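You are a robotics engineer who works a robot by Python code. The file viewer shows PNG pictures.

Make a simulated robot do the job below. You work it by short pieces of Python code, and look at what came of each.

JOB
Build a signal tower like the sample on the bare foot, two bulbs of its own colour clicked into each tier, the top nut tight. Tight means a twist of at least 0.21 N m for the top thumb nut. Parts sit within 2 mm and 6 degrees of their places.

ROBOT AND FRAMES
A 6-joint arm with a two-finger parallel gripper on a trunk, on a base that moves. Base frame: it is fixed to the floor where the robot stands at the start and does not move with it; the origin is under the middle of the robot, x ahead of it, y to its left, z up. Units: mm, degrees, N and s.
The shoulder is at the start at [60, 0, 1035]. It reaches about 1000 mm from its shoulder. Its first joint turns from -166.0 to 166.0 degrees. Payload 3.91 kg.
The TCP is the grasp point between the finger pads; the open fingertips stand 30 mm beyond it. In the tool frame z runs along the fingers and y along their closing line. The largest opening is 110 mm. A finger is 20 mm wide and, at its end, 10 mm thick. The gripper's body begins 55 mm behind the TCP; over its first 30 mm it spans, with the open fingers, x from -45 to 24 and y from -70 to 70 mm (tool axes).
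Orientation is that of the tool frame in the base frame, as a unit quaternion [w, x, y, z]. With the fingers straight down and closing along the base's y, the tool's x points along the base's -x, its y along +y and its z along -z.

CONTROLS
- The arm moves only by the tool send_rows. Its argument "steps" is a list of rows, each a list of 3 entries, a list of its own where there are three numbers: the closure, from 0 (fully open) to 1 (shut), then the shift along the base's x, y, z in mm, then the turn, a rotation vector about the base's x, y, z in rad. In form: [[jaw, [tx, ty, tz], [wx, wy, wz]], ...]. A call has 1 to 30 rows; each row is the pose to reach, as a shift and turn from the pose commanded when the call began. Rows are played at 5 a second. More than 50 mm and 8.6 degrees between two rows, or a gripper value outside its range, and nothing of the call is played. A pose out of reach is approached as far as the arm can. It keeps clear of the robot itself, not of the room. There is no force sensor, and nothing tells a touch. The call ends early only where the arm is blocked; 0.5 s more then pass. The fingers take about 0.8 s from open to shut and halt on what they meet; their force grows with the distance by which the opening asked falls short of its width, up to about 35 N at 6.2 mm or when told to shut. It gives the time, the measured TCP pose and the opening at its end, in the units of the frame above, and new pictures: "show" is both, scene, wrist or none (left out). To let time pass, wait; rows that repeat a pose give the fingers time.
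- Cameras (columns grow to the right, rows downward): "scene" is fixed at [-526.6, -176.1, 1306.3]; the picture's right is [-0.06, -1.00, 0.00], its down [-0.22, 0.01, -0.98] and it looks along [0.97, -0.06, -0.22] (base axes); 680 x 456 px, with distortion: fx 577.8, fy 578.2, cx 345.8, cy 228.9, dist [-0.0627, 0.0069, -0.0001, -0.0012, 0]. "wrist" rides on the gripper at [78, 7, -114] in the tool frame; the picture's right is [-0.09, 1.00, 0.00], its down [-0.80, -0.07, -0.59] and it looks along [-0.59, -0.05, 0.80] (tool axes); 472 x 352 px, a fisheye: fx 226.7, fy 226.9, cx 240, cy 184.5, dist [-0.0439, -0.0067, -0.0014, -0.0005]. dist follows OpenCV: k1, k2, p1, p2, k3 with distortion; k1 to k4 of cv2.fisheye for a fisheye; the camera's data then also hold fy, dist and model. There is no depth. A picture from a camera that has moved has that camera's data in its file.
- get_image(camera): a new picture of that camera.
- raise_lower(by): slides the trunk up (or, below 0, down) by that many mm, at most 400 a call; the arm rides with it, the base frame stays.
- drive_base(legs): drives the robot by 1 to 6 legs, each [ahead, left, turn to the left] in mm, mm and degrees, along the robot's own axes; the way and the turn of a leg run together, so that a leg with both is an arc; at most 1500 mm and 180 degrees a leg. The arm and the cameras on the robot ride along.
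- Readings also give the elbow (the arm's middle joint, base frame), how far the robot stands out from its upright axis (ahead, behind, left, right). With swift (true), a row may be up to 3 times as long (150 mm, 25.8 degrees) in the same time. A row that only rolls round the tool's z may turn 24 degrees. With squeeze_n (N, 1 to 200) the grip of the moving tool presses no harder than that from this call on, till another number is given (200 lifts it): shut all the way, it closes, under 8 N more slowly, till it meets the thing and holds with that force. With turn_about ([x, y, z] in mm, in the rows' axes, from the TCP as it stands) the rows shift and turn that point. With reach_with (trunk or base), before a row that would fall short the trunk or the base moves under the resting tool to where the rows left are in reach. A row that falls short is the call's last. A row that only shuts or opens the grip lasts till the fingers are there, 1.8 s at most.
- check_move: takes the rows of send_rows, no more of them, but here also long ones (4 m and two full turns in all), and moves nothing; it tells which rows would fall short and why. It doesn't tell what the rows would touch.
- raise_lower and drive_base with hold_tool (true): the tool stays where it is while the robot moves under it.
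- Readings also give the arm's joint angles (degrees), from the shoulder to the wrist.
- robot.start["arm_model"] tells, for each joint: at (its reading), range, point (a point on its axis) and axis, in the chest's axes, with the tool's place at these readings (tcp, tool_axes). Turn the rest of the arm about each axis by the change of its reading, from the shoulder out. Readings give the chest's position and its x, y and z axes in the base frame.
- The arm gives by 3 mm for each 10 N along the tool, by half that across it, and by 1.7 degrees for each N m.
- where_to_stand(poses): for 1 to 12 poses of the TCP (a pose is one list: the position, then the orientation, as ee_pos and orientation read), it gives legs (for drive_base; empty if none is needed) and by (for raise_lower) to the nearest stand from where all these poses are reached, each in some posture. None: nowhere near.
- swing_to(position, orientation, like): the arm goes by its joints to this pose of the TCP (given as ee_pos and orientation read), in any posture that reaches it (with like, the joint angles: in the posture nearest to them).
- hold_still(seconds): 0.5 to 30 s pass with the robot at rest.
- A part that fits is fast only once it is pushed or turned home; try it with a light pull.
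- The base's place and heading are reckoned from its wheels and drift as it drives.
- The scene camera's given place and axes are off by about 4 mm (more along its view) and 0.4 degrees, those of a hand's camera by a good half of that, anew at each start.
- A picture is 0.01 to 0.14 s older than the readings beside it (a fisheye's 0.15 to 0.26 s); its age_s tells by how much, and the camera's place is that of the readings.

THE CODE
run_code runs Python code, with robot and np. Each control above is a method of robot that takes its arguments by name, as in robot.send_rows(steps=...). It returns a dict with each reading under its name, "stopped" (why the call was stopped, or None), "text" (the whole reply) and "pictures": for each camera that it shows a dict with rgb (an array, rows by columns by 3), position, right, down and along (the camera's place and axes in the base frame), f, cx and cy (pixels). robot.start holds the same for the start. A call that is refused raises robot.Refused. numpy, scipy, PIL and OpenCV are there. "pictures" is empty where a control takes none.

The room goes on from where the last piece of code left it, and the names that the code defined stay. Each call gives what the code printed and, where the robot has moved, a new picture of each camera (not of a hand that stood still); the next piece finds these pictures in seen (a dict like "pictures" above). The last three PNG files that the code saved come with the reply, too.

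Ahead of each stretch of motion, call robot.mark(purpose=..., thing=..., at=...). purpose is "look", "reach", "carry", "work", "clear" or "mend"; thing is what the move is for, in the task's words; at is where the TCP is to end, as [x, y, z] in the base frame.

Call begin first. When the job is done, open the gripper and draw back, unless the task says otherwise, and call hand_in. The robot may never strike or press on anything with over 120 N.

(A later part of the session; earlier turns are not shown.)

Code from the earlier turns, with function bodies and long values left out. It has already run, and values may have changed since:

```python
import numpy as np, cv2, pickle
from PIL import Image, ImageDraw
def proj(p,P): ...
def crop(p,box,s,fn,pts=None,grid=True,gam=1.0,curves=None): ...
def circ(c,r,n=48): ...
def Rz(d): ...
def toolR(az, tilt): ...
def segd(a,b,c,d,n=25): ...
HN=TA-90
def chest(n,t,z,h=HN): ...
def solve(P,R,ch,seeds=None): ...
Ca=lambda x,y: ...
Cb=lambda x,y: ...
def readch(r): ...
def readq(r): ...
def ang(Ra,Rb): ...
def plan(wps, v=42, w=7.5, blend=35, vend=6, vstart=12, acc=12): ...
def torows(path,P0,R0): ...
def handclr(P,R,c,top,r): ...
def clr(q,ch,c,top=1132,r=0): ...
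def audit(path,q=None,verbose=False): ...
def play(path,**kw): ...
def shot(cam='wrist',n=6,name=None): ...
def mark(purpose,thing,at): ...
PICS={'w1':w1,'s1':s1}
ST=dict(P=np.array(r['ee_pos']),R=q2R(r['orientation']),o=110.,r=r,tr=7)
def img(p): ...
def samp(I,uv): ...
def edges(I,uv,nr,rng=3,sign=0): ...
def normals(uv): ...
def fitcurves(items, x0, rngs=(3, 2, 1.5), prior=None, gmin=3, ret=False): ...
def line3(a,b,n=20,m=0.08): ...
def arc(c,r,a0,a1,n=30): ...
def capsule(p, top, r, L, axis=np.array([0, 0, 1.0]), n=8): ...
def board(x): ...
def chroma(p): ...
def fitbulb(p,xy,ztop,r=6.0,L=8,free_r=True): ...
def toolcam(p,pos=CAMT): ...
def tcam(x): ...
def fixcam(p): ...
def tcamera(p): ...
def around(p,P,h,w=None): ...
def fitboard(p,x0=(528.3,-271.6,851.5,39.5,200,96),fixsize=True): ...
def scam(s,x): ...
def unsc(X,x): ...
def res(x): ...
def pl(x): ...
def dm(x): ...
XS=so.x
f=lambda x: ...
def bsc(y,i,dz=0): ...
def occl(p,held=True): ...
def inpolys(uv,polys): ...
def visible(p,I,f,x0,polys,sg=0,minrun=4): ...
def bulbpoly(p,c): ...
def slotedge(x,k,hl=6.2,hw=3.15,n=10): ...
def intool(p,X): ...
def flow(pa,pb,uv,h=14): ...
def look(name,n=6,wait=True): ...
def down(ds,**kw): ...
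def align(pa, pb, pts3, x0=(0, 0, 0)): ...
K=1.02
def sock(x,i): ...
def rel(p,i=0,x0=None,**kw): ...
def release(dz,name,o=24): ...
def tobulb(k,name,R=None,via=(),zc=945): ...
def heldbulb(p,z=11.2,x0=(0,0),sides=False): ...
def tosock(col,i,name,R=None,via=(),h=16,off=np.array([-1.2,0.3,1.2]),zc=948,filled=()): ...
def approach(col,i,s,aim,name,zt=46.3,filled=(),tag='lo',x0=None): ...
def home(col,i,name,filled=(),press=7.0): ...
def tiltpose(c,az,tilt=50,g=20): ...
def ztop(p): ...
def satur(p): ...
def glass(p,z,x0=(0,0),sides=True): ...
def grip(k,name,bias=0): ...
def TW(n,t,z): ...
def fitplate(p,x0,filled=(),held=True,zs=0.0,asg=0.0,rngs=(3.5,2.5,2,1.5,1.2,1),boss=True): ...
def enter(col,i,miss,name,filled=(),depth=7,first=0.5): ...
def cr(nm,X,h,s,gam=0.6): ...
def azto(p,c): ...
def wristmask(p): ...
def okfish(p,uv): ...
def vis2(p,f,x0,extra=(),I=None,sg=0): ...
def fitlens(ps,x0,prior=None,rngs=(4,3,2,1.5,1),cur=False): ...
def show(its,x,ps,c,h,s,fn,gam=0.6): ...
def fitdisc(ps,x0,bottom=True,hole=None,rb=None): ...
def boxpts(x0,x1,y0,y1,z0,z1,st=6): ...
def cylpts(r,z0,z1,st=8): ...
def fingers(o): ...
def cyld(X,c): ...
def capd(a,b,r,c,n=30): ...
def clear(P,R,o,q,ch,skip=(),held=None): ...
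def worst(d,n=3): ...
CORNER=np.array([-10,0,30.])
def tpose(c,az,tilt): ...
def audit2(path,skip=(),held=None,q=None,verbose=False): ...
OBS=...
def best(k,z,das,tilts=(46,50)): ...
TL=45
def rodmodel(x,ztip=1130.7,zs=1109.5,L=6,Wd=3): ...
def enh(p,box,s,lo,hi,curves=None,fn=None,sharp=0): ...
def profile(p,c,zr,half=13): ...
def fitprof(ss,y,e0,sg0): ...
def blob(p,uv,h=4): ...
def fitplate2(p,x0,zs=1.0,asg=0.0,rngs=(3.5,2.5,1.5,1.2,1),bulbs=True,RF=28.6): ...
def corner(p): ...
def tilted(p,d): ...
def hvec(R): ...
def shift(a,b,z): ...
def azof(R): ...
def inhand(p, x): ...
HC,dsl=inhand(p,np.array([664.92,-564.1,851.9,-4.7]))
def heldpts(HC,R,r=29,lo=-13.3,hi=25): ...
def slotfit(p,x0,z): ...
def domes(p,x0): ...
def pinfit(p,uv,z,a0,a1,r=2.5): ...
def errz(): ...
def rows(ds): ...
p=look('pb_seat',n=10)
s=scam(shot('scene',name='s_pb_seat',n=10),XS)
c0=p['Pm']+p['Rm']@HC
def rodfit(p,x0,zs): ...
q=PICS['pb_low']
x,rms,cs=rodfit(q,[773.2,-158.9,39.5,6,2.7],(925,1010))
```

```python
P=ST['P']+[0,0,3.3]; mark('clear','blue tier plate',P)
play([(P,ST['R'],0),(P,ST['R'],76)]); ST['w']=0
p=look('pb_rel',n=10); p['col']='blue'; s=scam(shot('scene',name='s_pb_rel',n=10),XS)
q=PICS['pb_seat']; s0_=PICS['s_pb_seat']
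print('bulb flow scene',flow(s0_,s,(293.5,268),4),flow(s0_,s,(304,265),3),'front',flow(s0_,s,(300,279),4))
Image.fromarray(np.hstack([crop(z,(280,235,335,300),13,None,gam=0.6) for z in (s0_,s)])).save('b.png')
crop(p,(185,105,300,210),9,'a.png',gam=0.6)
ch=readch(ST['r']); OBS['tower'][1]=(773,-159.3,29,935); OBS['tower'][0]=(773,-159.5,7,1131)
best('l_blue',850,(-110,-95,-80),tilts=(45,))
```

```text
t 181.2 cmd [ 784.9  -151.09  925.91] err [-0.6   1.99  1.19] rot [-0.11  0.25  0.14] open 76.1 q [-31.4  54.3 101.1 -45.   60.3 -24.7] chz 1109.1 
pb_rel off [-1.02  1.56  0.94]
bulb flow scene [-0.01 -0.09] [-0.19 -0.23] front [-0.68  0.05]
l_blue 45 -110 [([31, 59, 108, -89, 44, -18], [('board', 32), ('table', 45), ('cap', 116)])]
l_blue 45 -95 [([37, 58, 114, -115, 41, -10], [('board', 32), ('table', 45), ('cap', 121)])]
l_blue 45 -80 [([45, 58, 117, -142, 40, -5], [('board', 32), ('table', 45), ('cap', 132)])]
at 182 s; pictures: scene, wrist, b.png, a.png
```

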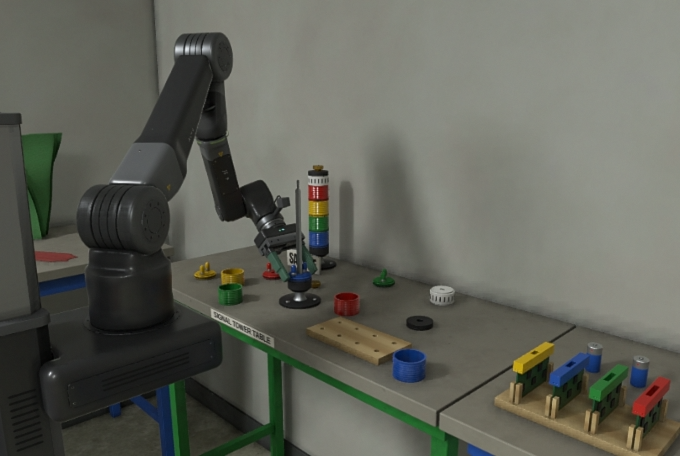

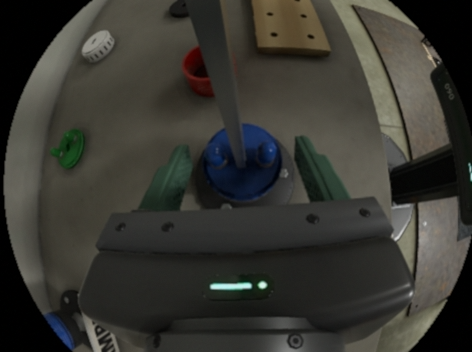

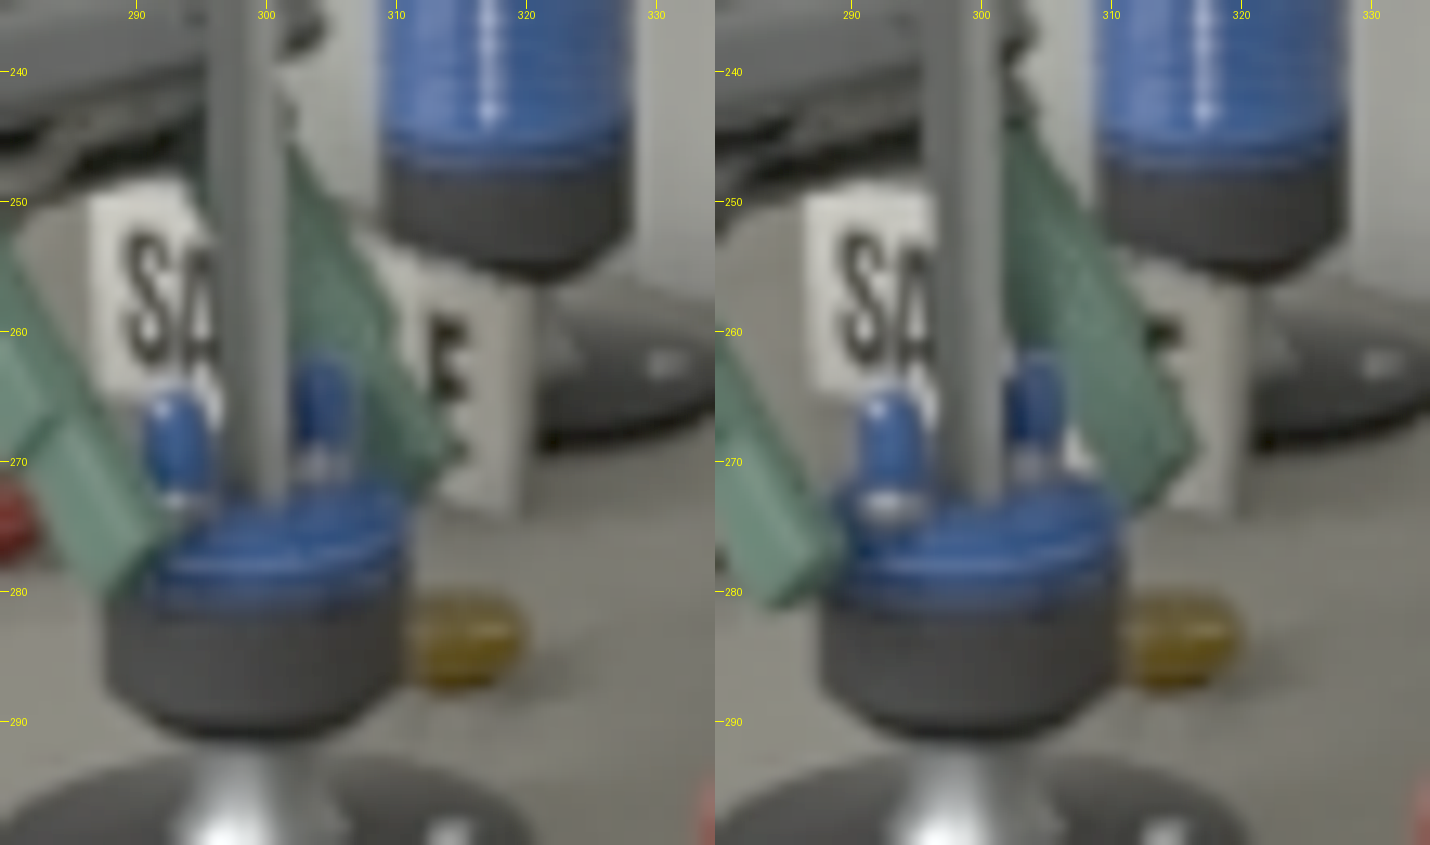

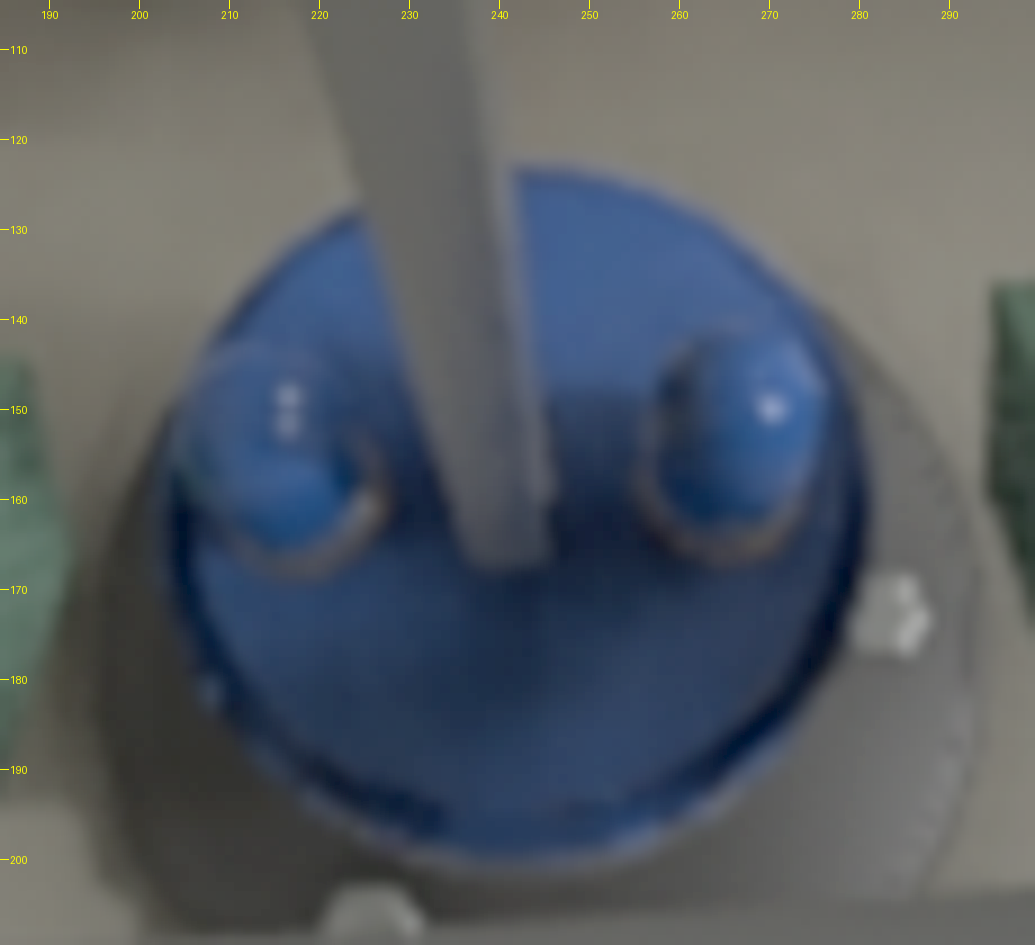

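```python
def cornerpos(P,R): return P+R@CORNER
def wp(c,da,o=None,tl=TL):
    P,R=tpose(c,HN+da,tl); return (P,R,o)
P0=ST['P'].copy(); R0=ST['R']
Lb=np.array([383.3,-347,0])
end=wp(Lb+[0,0,860],-100,78)
path=plan([(P0-R0[:,2]*55,None,None),wp(TW(505,520,965),-92),wp(TW(500,300,945),-97),wp(Lb+[0,0,905]+TW(0,25,0),-100,78),end],blend=50)
good,c,q=audit2(path,skip=('l_blue',))
if good and c>5:
    mark('reach','blue lens',end[0]); play(path); p=look('lb_pre')
    x,rms,its=fitlens([p],[383.3,-347,876,28.5,25.5,840],prior=lambda x:np.r_[(x[5]-x[2]+36)*5,(x[3]-28.5)*3]); print(x,rms,tilted(p,x[:3]-corner(p)))
    show(its,x,[p],x[:3],60,9,'a.png')
```

```text
rows 19 ok True [('tower', 7), ('board', 42), ('l_blue', 53), ('table', 55), ('nut', 75)] qend [  35.   57.  113. -105.   41.  -14.] max dq [9. 3. 5. 8. 4. 3.]
t 187.7 cmd [ 395.49 -339.82  888.28] err [-1.59  0.12  2.02] rot [ 0.09 -0.25 -0.12] open 78.5 q [  34.6   56.6  112.9 -104.5   41.3  -14.4] chz 1109.9 
lb_pre off [-1.58 -0.6   2.14]
[ 381.98 -347.95  876.87   28.51   25.38  840.87] 0.22129776580560617 [ 0.05 -0.46 14.78]
at 188 s; pictures: scene, wrist, a.png
```

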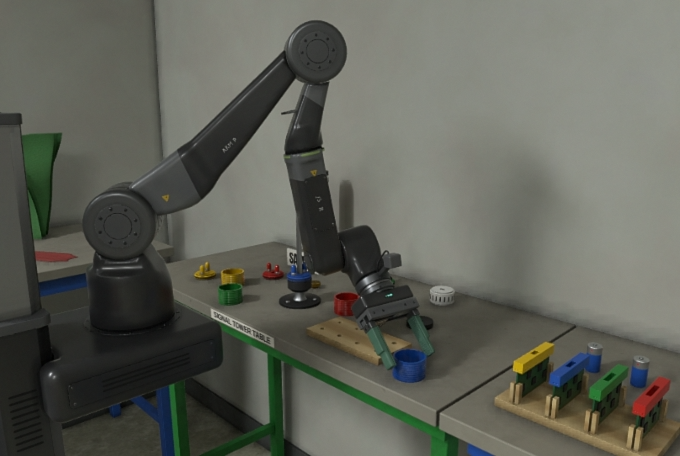

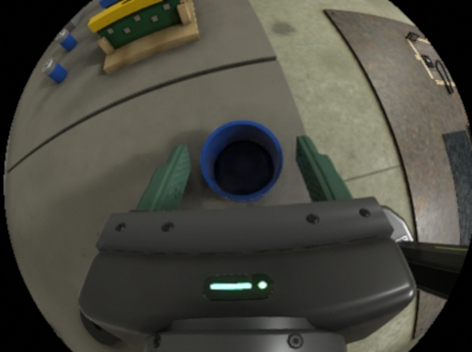

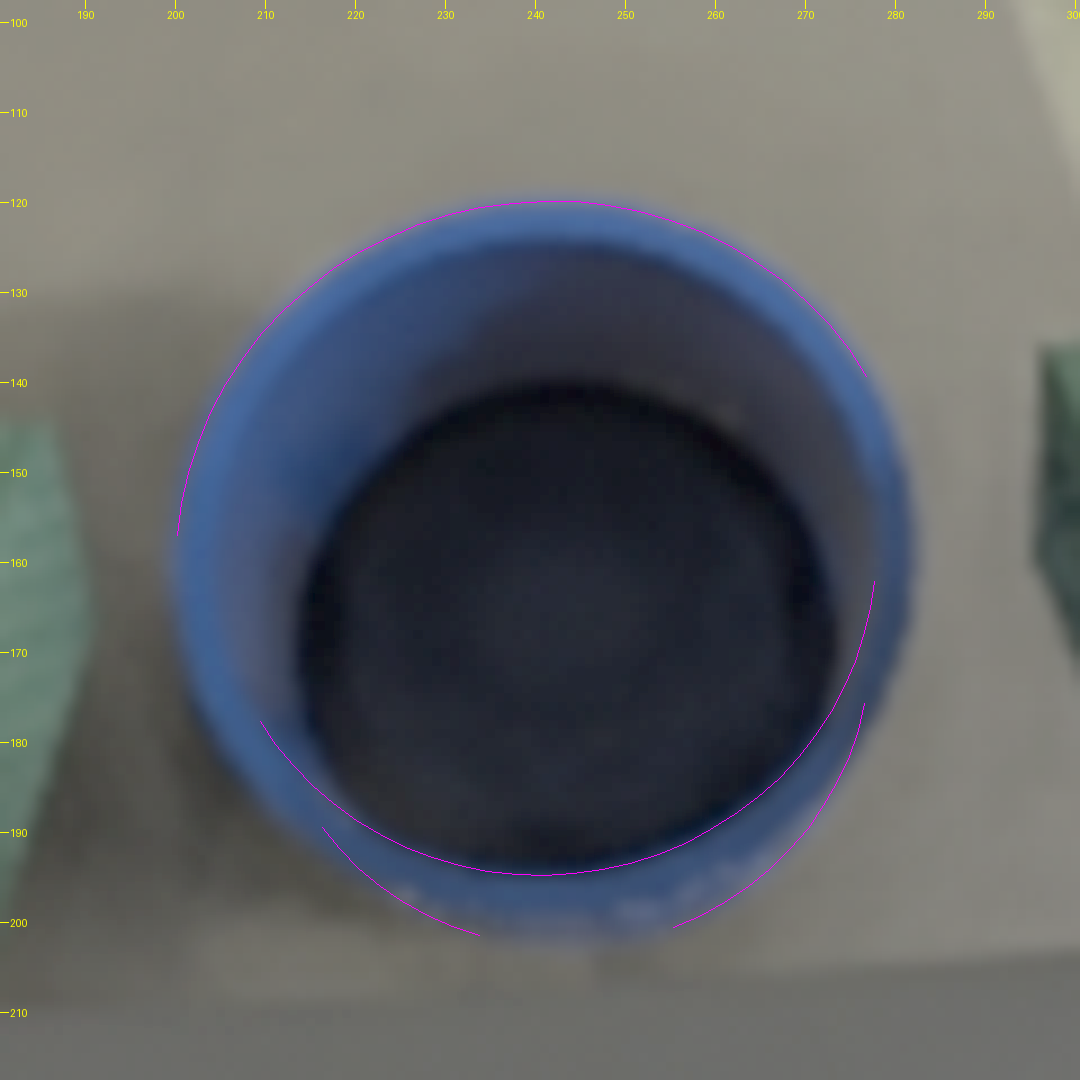

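```python
def fitlens2(p,x0,extra=(),rngs=(3,2,1.5,1),zs=0.5):
    # x: centre of top rim, inner radius; outer radius 28.5, height 36
    x=np.array(x0,float); z0=x[2]
    for rg in rngs:
        a=azto(p,x); its=[]
        its+=vis2(p,lambda x:arc(x[:3],28.5,a+80,a+280,44),x,extra)
        its+=vis2(p,lambda x:arc(x[:3],x[3],a-55,a+55,24),x,extra)
        its+=vis2(p,lambda x:arc([x[0],x[1],x[2]-36],x[3],a+100,a+260,30),x,extra)
        x,rms=fitcurves(its,x,rngs=(rg,),prior=lambda x:np.r_[(x[2]-z0)*zs,(x[3]-25.45)*2])
    return x,rms,[proj(p,f(x)) for _,_,f,_ in its]
def griplens(col,d,name):
    P0=ST['P'].copy(); R=ST['R']; dz=d[2]-26.8; tgt=P0+shift(d[0],d[1],dz)
    mark('reach',name,tgt)
    play([(P0+shift(d[0],d[1],dz*0.5),R,73),(P0+shift(d[0],d[1],dz*0.9),R,69),(tgt,R,66),(tgt,R,0)],squeeze_n=15)
    p=look(f'l{col}_grip'); ST['w']=ST['r']['opening']; assert 54<ST['w']<59
    x,rms,cs=fitlens2(p,np.r_[corner(p)+[0,0,26.8],25.45],zs=0.2); print(x,rms,tilted(p,x[:3]-corner(p)))
    crop(p,(180,95,305,210),8,'a.png',gam=0.6,curves=cs)
    return intool(p,x[:3])
HC=griplens('blue',tilted(p,x[:3]-corner(p)),'blue lens'); print(HC)
```

```text
t 190.0 cmd [ 395.67 -340.24  876.26] err [0.53 0.54 1.04] rot [ 0.21 -0.1  -0.08] open 56.4 q [  34.6   58.6  112.4 -105.9   41.7  -12.4] chz 1109.9 
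lblue_grip off [-0.08  0.75  0.32]
[ 379.14 -349.51  862.49   27.6 ] 0.5695048445819235 [ 5.18 -0.38 14.23]
[ 3.71 -0.38 23.57]
at 191 s; pictures: scene, wrist, a.png
```

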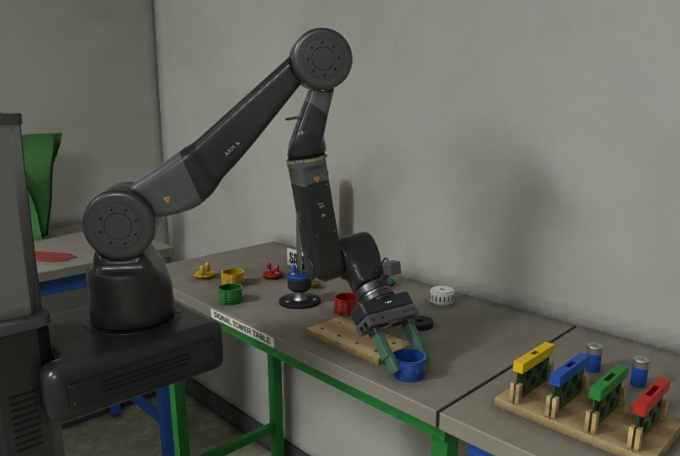

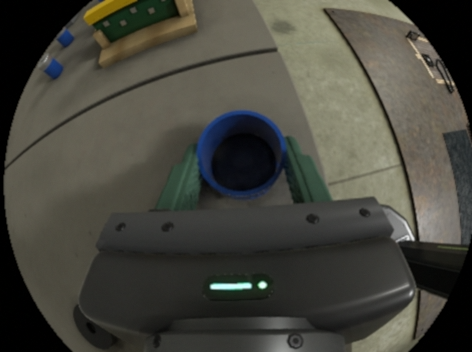

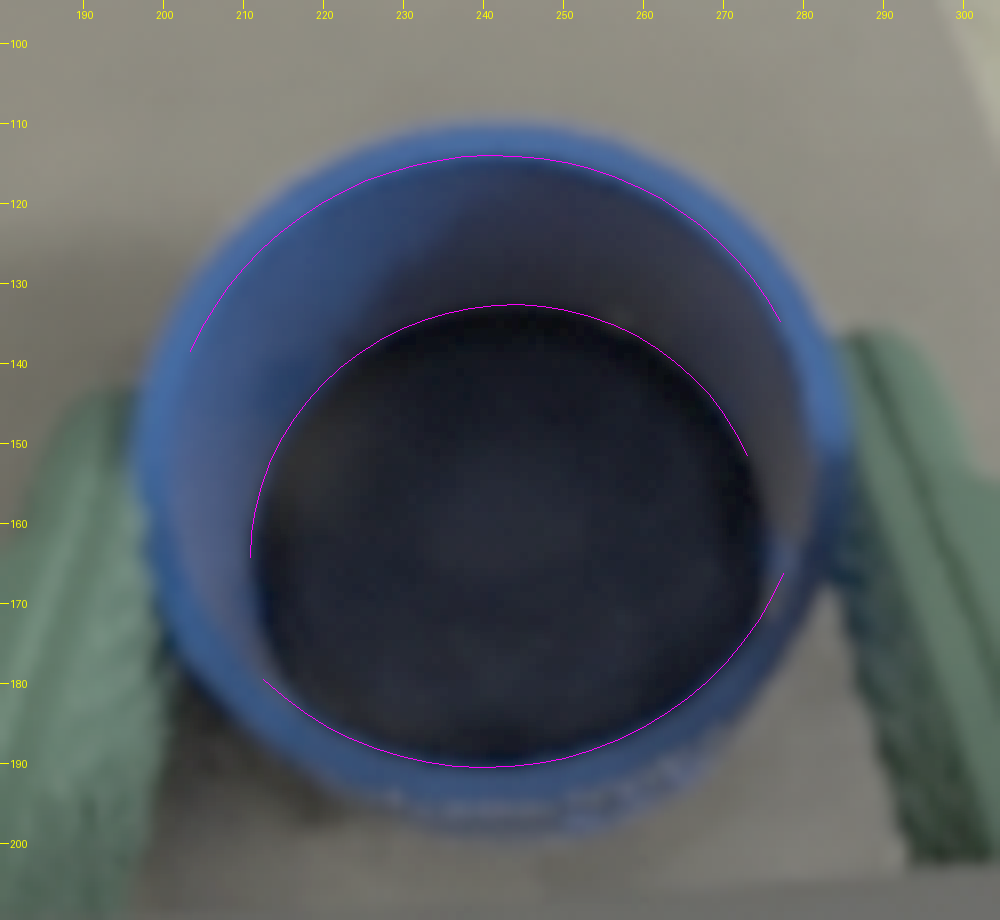

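```python
RI=25.45
def fitlens2(p,x0,extra=(),rngs=(3,2,1.5,1),zs=0.3):
    x=np.array(x0[:3],float); z0=x[2]; L=img(p).sum(2)/3
    def inward(f):
        uv=proj(p,f(x)); c=proj(p,x)[0]; return 1 if (normals(uv)*(c-uv)).sum()>0 else -1
    for rg in rngs:
        a=azto(p,x); its=[]
        for f in (lambda x:arc(x,RI,a-55,a+55,24),lambda x:arc(x,RI,a+115,a+245,24),lambda x:arc(x-[0,0,36],RI,a+100,a+260,30)):
            its+=vis2(p,f,x,extra,I=L,sg=-inward(f))
        if rg<1.6: its+=vis2(p,lambda x:arc(x,28.5,a+100,a+260,30),x,extra)
        x,rms=fitcurves(its,x,rngs=(rg,),gmin=1.5,prior=lambda x:np.r_[(x[2]-z0)*(zs if rg<2 else 3)])
    return x,rms,[proj(p,f(x)) for _,_,f,_ in its]
p=PICS['lblue_grip']
for zs in (0,1):
    x,rms,cs=fitlens2(p,corner(p)+[0,0,27.8],zs=zs); print(x,rms,tilted(p,x-corner(p)))
crop(p,(180,95,305,210),8,'a.png',gam=0.6,curves=cs); HC=intool(p,x); print(HC)
q=PICS['pb_rel']
rodpoly=lambda p,z0,z1=1131: cv2.convexHull(proj(p,np.r_[circ([773.5,-159.4,z0],7.5,12),circ([773.5,-159.4,min(z1,p['position'][2]-25)],7.5,12)]).astype(np.float32))[:,0]
print(domes(q,np.array([773.4,-159.6,910.3,129.5])))
```

```text
[ 382.17 -347.13  876.64] 0.25422964573805523 [ 1.37  0.18 28.38]
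[ 382.15 -347.14  876.59] 0.2590453009158425 [ 1.39  0.18 28.32]
[10.96  0.18 10.9 ]
(np.float64(128.21250157045756), np.float64(33.94839802895208), array([ 773.26, -159.42]))
at 191 s; pictures: a.png
```

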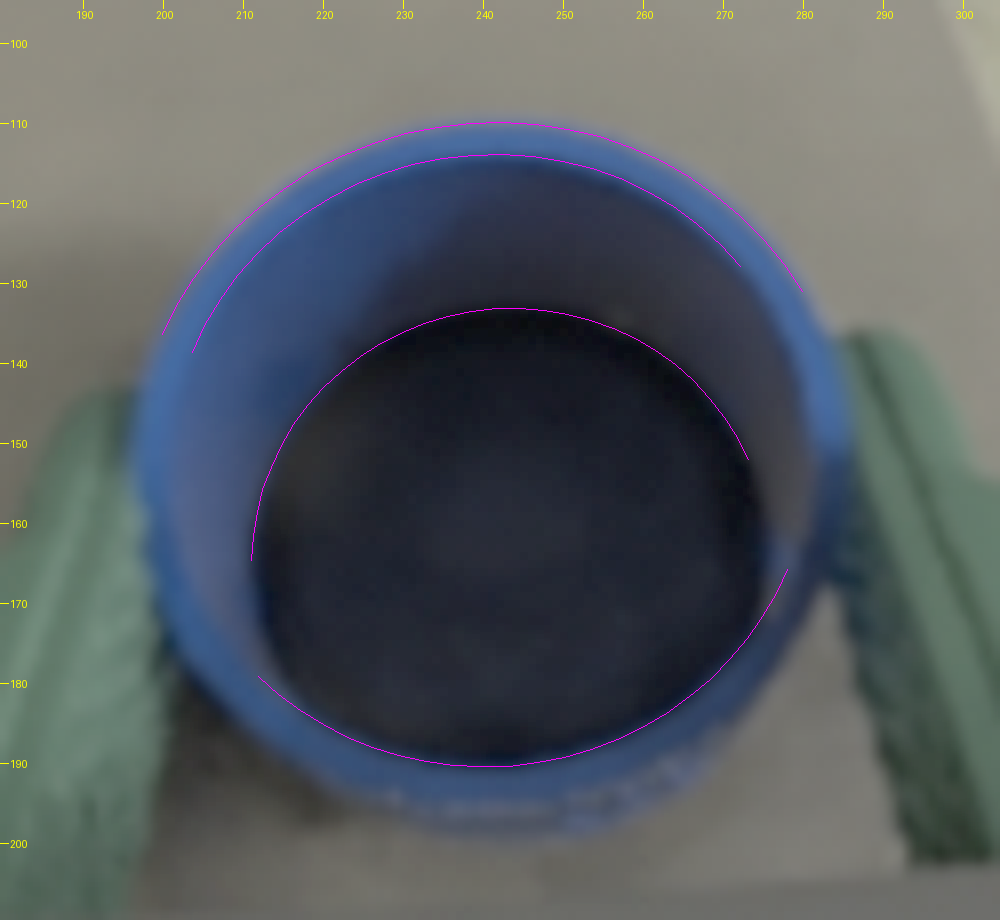

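```python
OBS.pop('l_blue')
AX0=np.array([773.3,-159.4]); PITCH=44.27; PT0=910.3
Rl=toolR(HN-89,TL)
def lenspath(k,first,off=np.array([-1.5,0.5,1.2]),gap=4.0,zover=1150):
    tgt=np.r_[AX0,PT0+k*PITCH+gap+36]-Rl@HC-off
    over=np.r_[AX0,zover+36]-Rl@HC-[0,0.5,1]
    path=plan(first+[(over+[0,0,22],Rl,None),(tgt,Rl,None)],blend=50,vstart=6,vend=4)
    return path,tgt
P0=ST['P'].copy()
path,tgt=lenspath(0,[(P0+[0,0,70],None,None),(np.array([640,-222,1215]),toolR(HN-92,TL),None)])
HELD=HC+np.r_[circ([0,0,0],28.5,24),circ([0,0,-36],28.5,24)]@ST['R']
keep=OBS['tower']; OBS['tower']=keep[:1]
good,c,q=audit2(path,held=HELD); OBS['tower']=keep
if good and c>8:
    mark('carry','blue lens',tgt); play(path); p=look('lb_low',n=10); p['col']='blue'; s=scam(shot('scene',name='s_lb_low',n=10),XS)
    c0=p['Pm']+p['Rm']@HC; print(c0)
    crop(p,(180,95,305,210),9,'a.png',gam=0.5); crop(s,(265,235,335,305),14,'b.png',gam=0.6)
```

```text
rows 25 ok True [('tower', 20), ('board', 29), ('table', 55), ('l_red', 80), ('nut', 90)] qend [-32.  52. 101. -44.  62. -27.] max dq [6. 5. 3. 8. 6. 6.]
t 196.6 cmd [ 786.5  -149.79  949.06] err [-1.6   2.59  1.04] rot [ 0.    0.13 -0.08] open 56.4 q [-31.7  51.3 101.1 -43.6  62.6 -26.8] chz 1110.4 
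lb_low off [-2.08  1.89  1.33]
[ 772.72 -158.01  950.45]
at 197 s; pictures: scene, wrist, a.png, b.png
```

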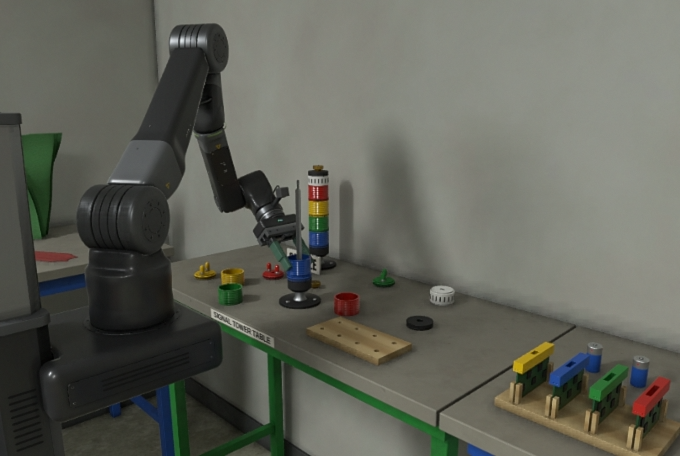

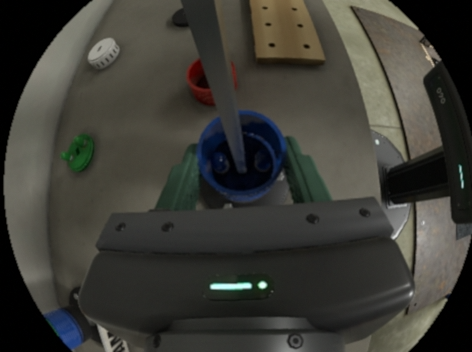

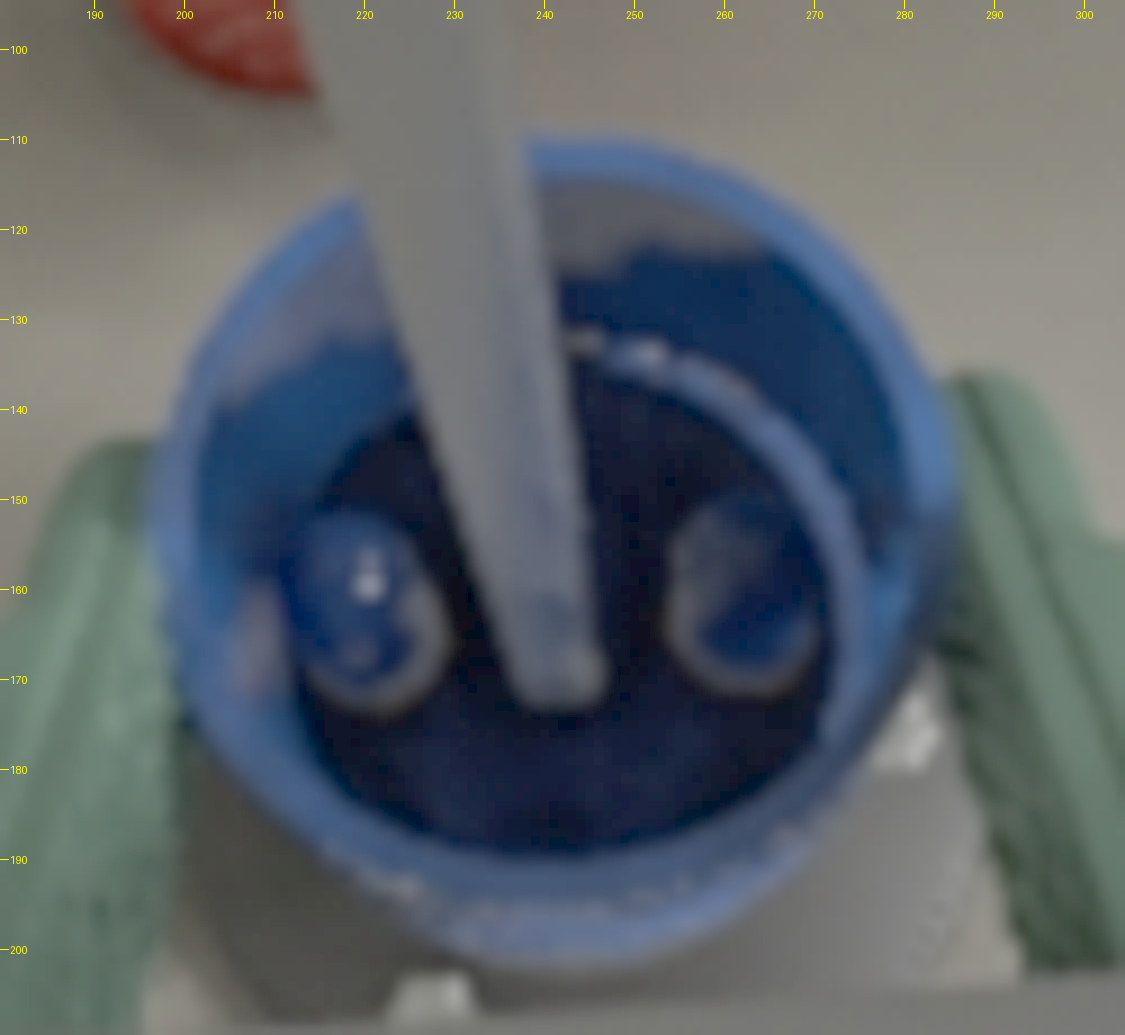

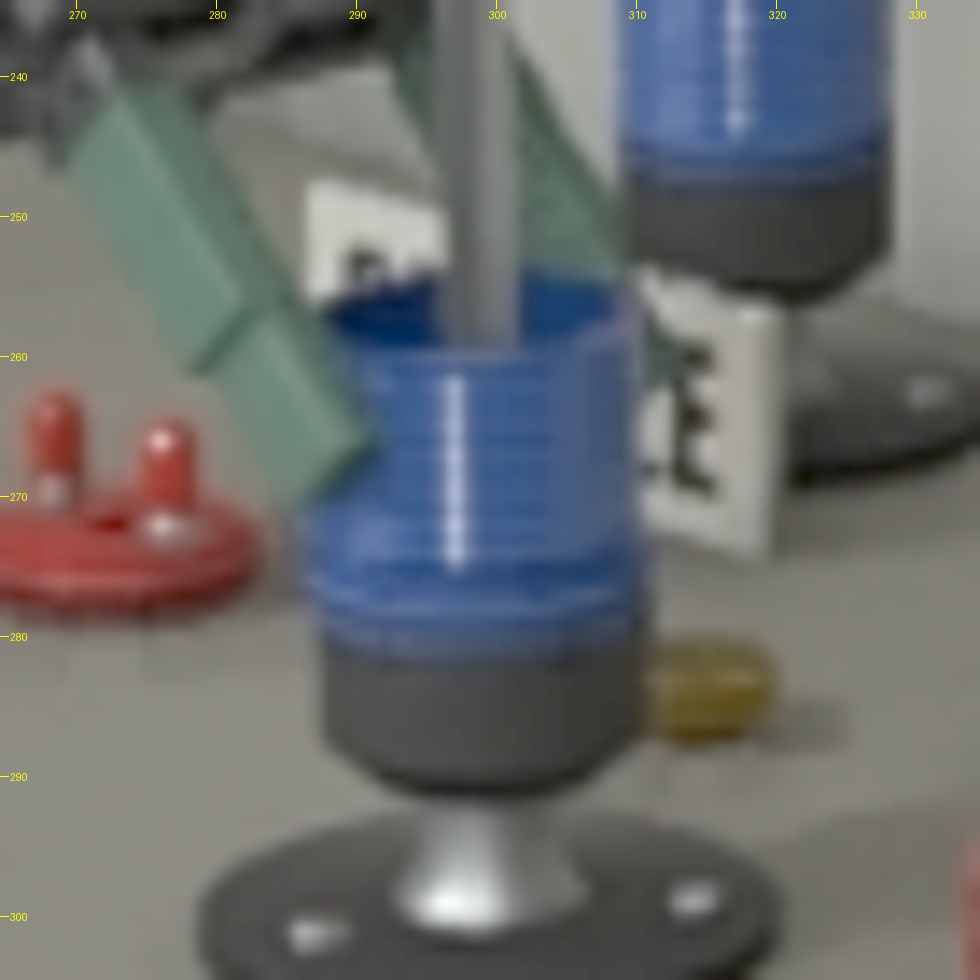

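```python
def fitunder(p,k,col,x0=None,showfn='a.png'):
    I=img(p); L=I.mean(2); z=PT0+k*PITCH; rp=rodpoly(p,z)
    lx,rms,lc=fitlens2(p,p['Pm']+p['Rm']@HC,extra=[rp],rngs=(1.5,1),zs=2)
    c0=p['Pm']+p['Rm']@HC
    x=np.r_[AX0 if x0 is None else x0,z,129.5]; a=azto(p,x)
    for rg in (3,2,1.5,1):
        its=[]
        for i in (0,1):
            ai=azto(p,sock(x,i)); its.append((p,I,lambda y,i=i,ai=ai:arc(sock([y[0],y[1],z,y[2]],i),6.52*K,ai-50,ai+50,14),0))
        y,r2=fitcurves(its,[x[0],x[1],129.5],rngs=(rg,),gmin=1,prior=lambda y:(y[2]-129.5)*0.7); x=np.r_[y[:2],z,y[2]]
    print('lens',lx,round(rms,2),'by grip',c0,'plate by rings',x,round(r2,2),'plate from lens',tilted(p,x[:3]-c0+[0,0,36]))
    cs=lc+[proj(p,f(y)) for _,_,f,_ in its]+[proj(p,arc(x[:3],25.2,a+100,a+260))]
    crop(p,(190,105,295,205),11,showfn,gam=0.5,curves=cs); return x,tilted(p,x[:3]-c0+[0,0,36])
x,d=fitunder(p,0,'blue')
rp=rodpoly(p,910); a=azto(p,x)
its=vis2(p,lambda y:arc([y[0],y[1],910.3],25.2,a+85,a+165,20),x[:2],[rp]); print('boss',fitcurves(its,x[:2],rngs=(2,1.5,1),prior=lambda y:(y-x[:2])*0.2))
I=img(s); Bl=I[...,2]-I[...,0]
for v in ((264,270),(282,286)): print(v,I[v[0]:v[1],284:314].mean((0,2)).round())
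```

```text
lens [ 772.61 -158.06  950.5 ] 0.25 by grip [ 772.72 -158.01  950.45] plate by rings [ 773.1  -159.61  910.3   129.34] 0.3 plate from lens [ 0.77 -1.46 -4.15]
boss (array([ 773.53, -159.58]), 0.13403296192168343)
(264, 270) [ 75.  75.  75.  74.  65.  52.  41.  41.  48.  55.  58.  60.  83. 141.  76.  56.  55.  52.  53.  50.  53.  54.  52.  48.  46.  47.  69. 101. 102.  33.]
(282, 286) [88. 88. 89. 73. 42. 37. 38. 38. 37. 38. 38. 36. 36. 34. 32. 31. 30. 28. 26. 25. 23. 21. 21. 21. 20. 20. 22. 35. 46. 41.]
at 197 s; pictures: a.png
```

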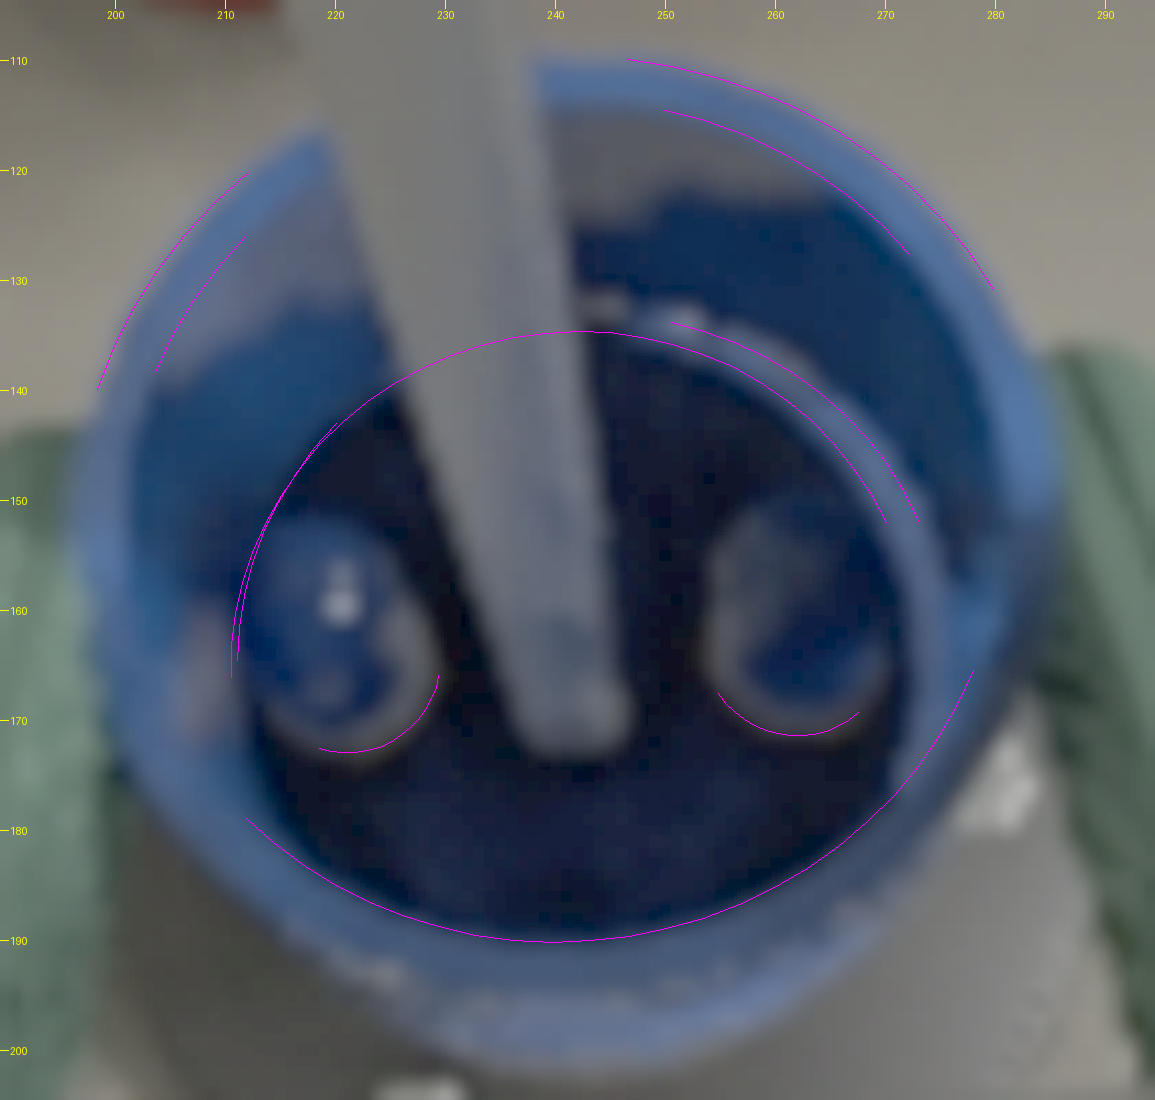

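```python
def seatlens(k,col,d):
    dz=d[2]-3.2-2.0
    rows([(d[0],d[1],d[2]*0.45),(d[0],d[1],d[2]-0.5),(d[0],d[1],dz)])
    p=look(f'l{col}_seat',n=10); s=scam(shot('scene',name=f's_l{col}_seat',n=10),XS)
    print('lens top',(p['Pm']+p['Rm']@HC)[2],'seat',PT0+k*PITCH-3.1+36)
    x,d=fitunder(p,k,col); u,v=proj(s,[773,-159,PT0+k*PITCH])[0].round()
    crop(s,(u-25,v-35,u+35,v+25),16,'b.png',gam=0.6); return d
d=seatlens(0,'blue',np.array([0.65,-1.5,-4.15]))
```

```text
t 198.0 cmd [ 787.01 -151.34  939.71] err [-1.31  1.04  7.39] rot [ 0.02  0.68 -0.14] open 56.4 q [-31.5  52.3 100.3 -43.8  62.8 -26.9] chz 1109.4 
lblue_seat off [-0.52  0.68  6.94]
lens top 946.8680688688771 seat 943.1999999999999
lens [ 774.43 -161.16  946.97] 0.24 by grip [ 774.79 -160.78  946.87] plate by rings [ 773.6  -159.78  910.3   129.39] 0.21 plate from lens [ 0.24  1.53 -0.57]
at 199 s; pictures: scene, wrist, a.png, b.png
```

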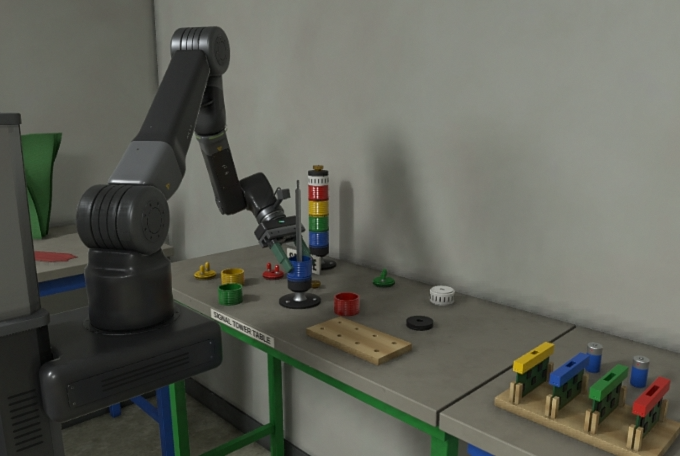

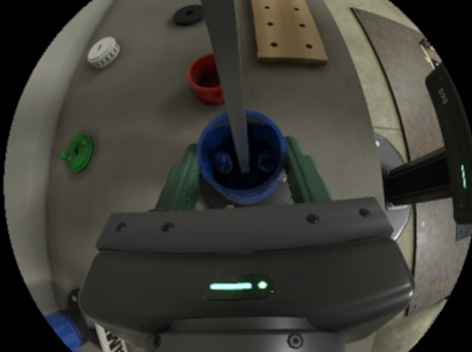

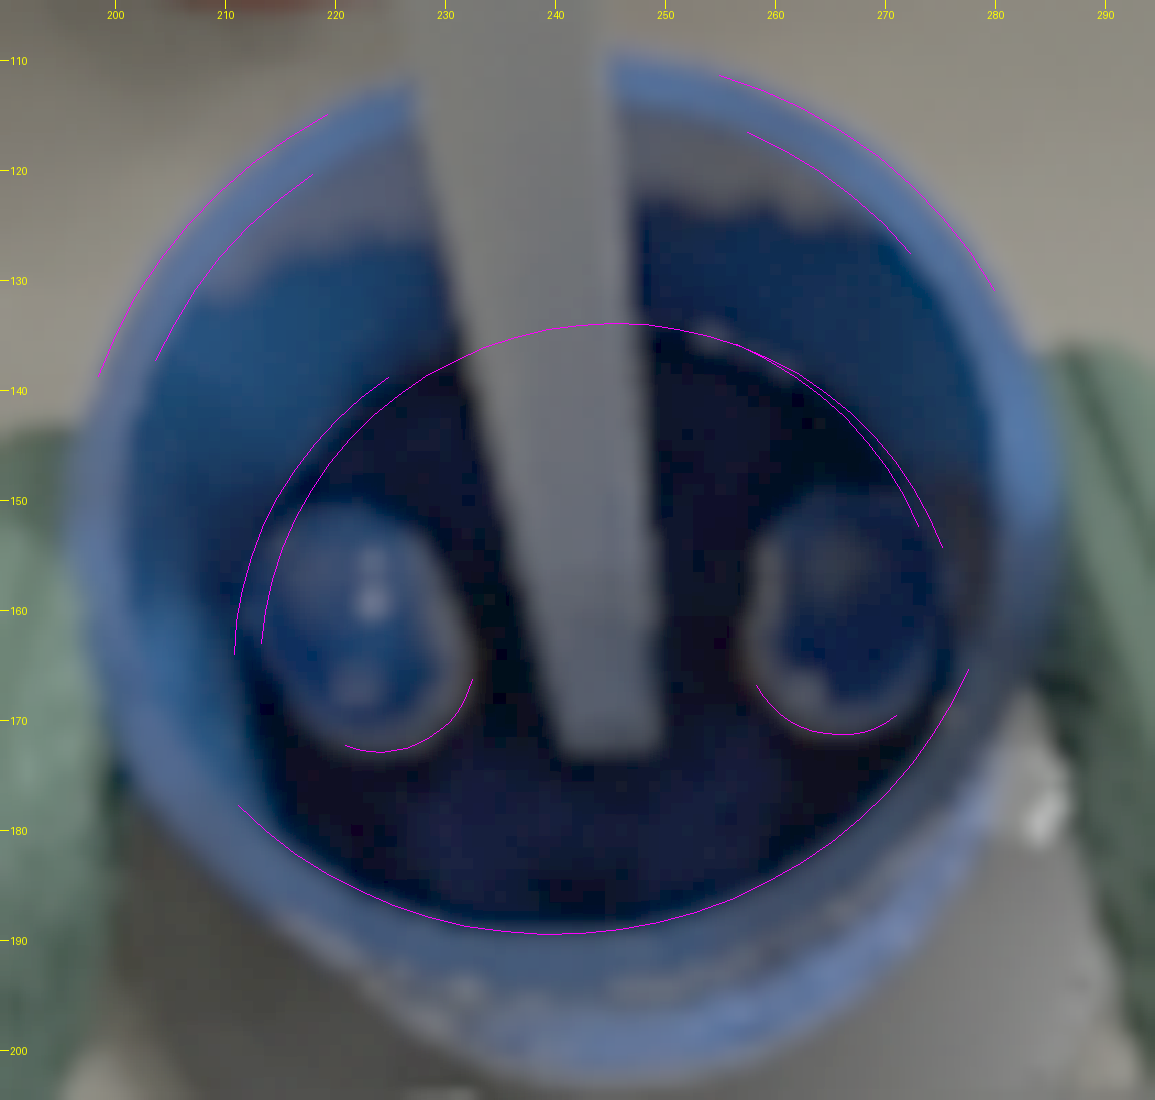

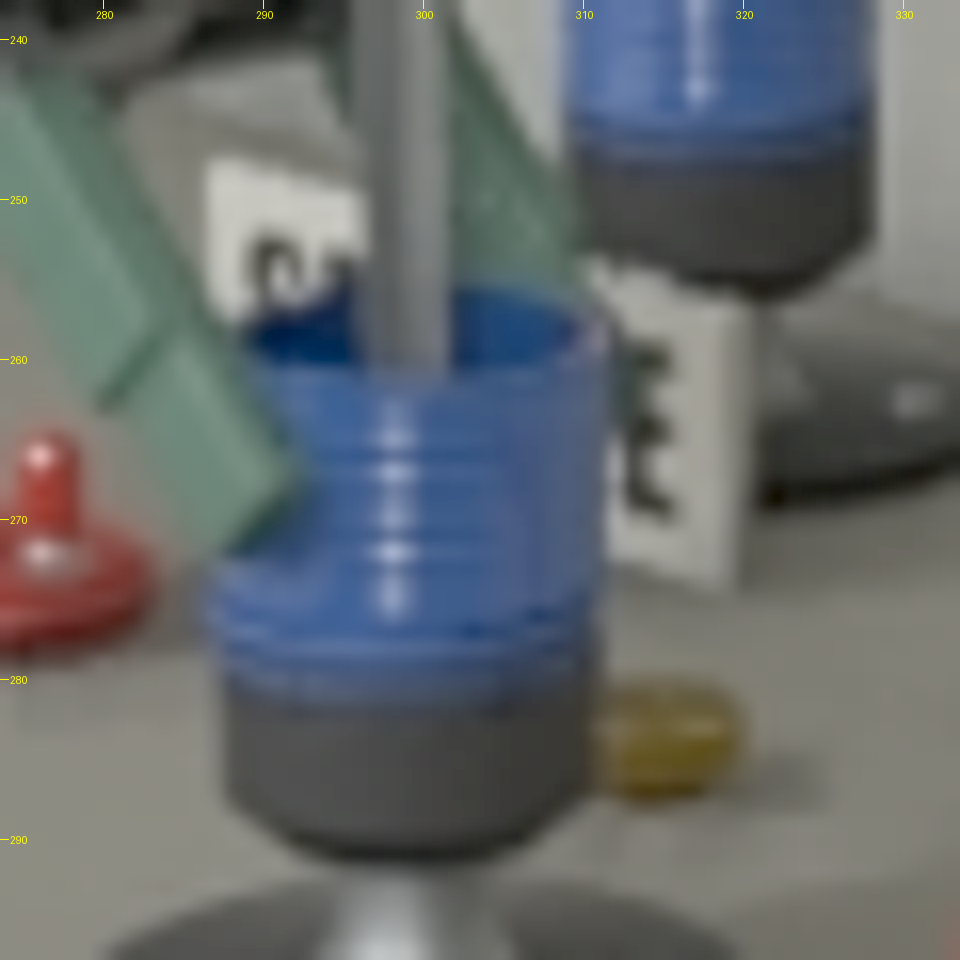

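```python
mark('mend','blue lens',ST['P']+shift(0.2,1.3,0))
rows([(0.1,0.3,4.2),(0.2,1.3,4.4),(0.2,1.3,3.0)])
p=look('lblue_seat2',n=10); s=scam(shot('scene',name='s_lblue_seat2',n=10),XS)
print('lens top',(p['Pm']+p['Rm']@HC)[2])
x,d=fitunder(p,0,'blue'); u,v=proj(s,[773,-159,PT0])[0].round(); crop(s,(u-25,v-35,u+35,v+25),16,'b.png',gam=0.6)
```

```text
t 199.6 cmd [ 786.   -150.5   942.71] err [-1.9   2.2   2.89] rot [-0.08  0.21 -0.19] open 56.0 q [-31.5  52.1 101.1 -44.1  61.9 -26.3] chz 1110.3 
lblue_seat2 off [-1.61  1.59  2.09]
lens top 944.9483511934533
lens [ 772.27 -159.4   945.03] 0.25 by grip [ 772.66 -158.99  944.95] plate by rings [ 772.54 -159.46  910.3   128.94] 0.24 plate from lens [ 0.4  -0.27  1.35]
at 200 s; pictures: scene, wrist, a.png, b.png
```

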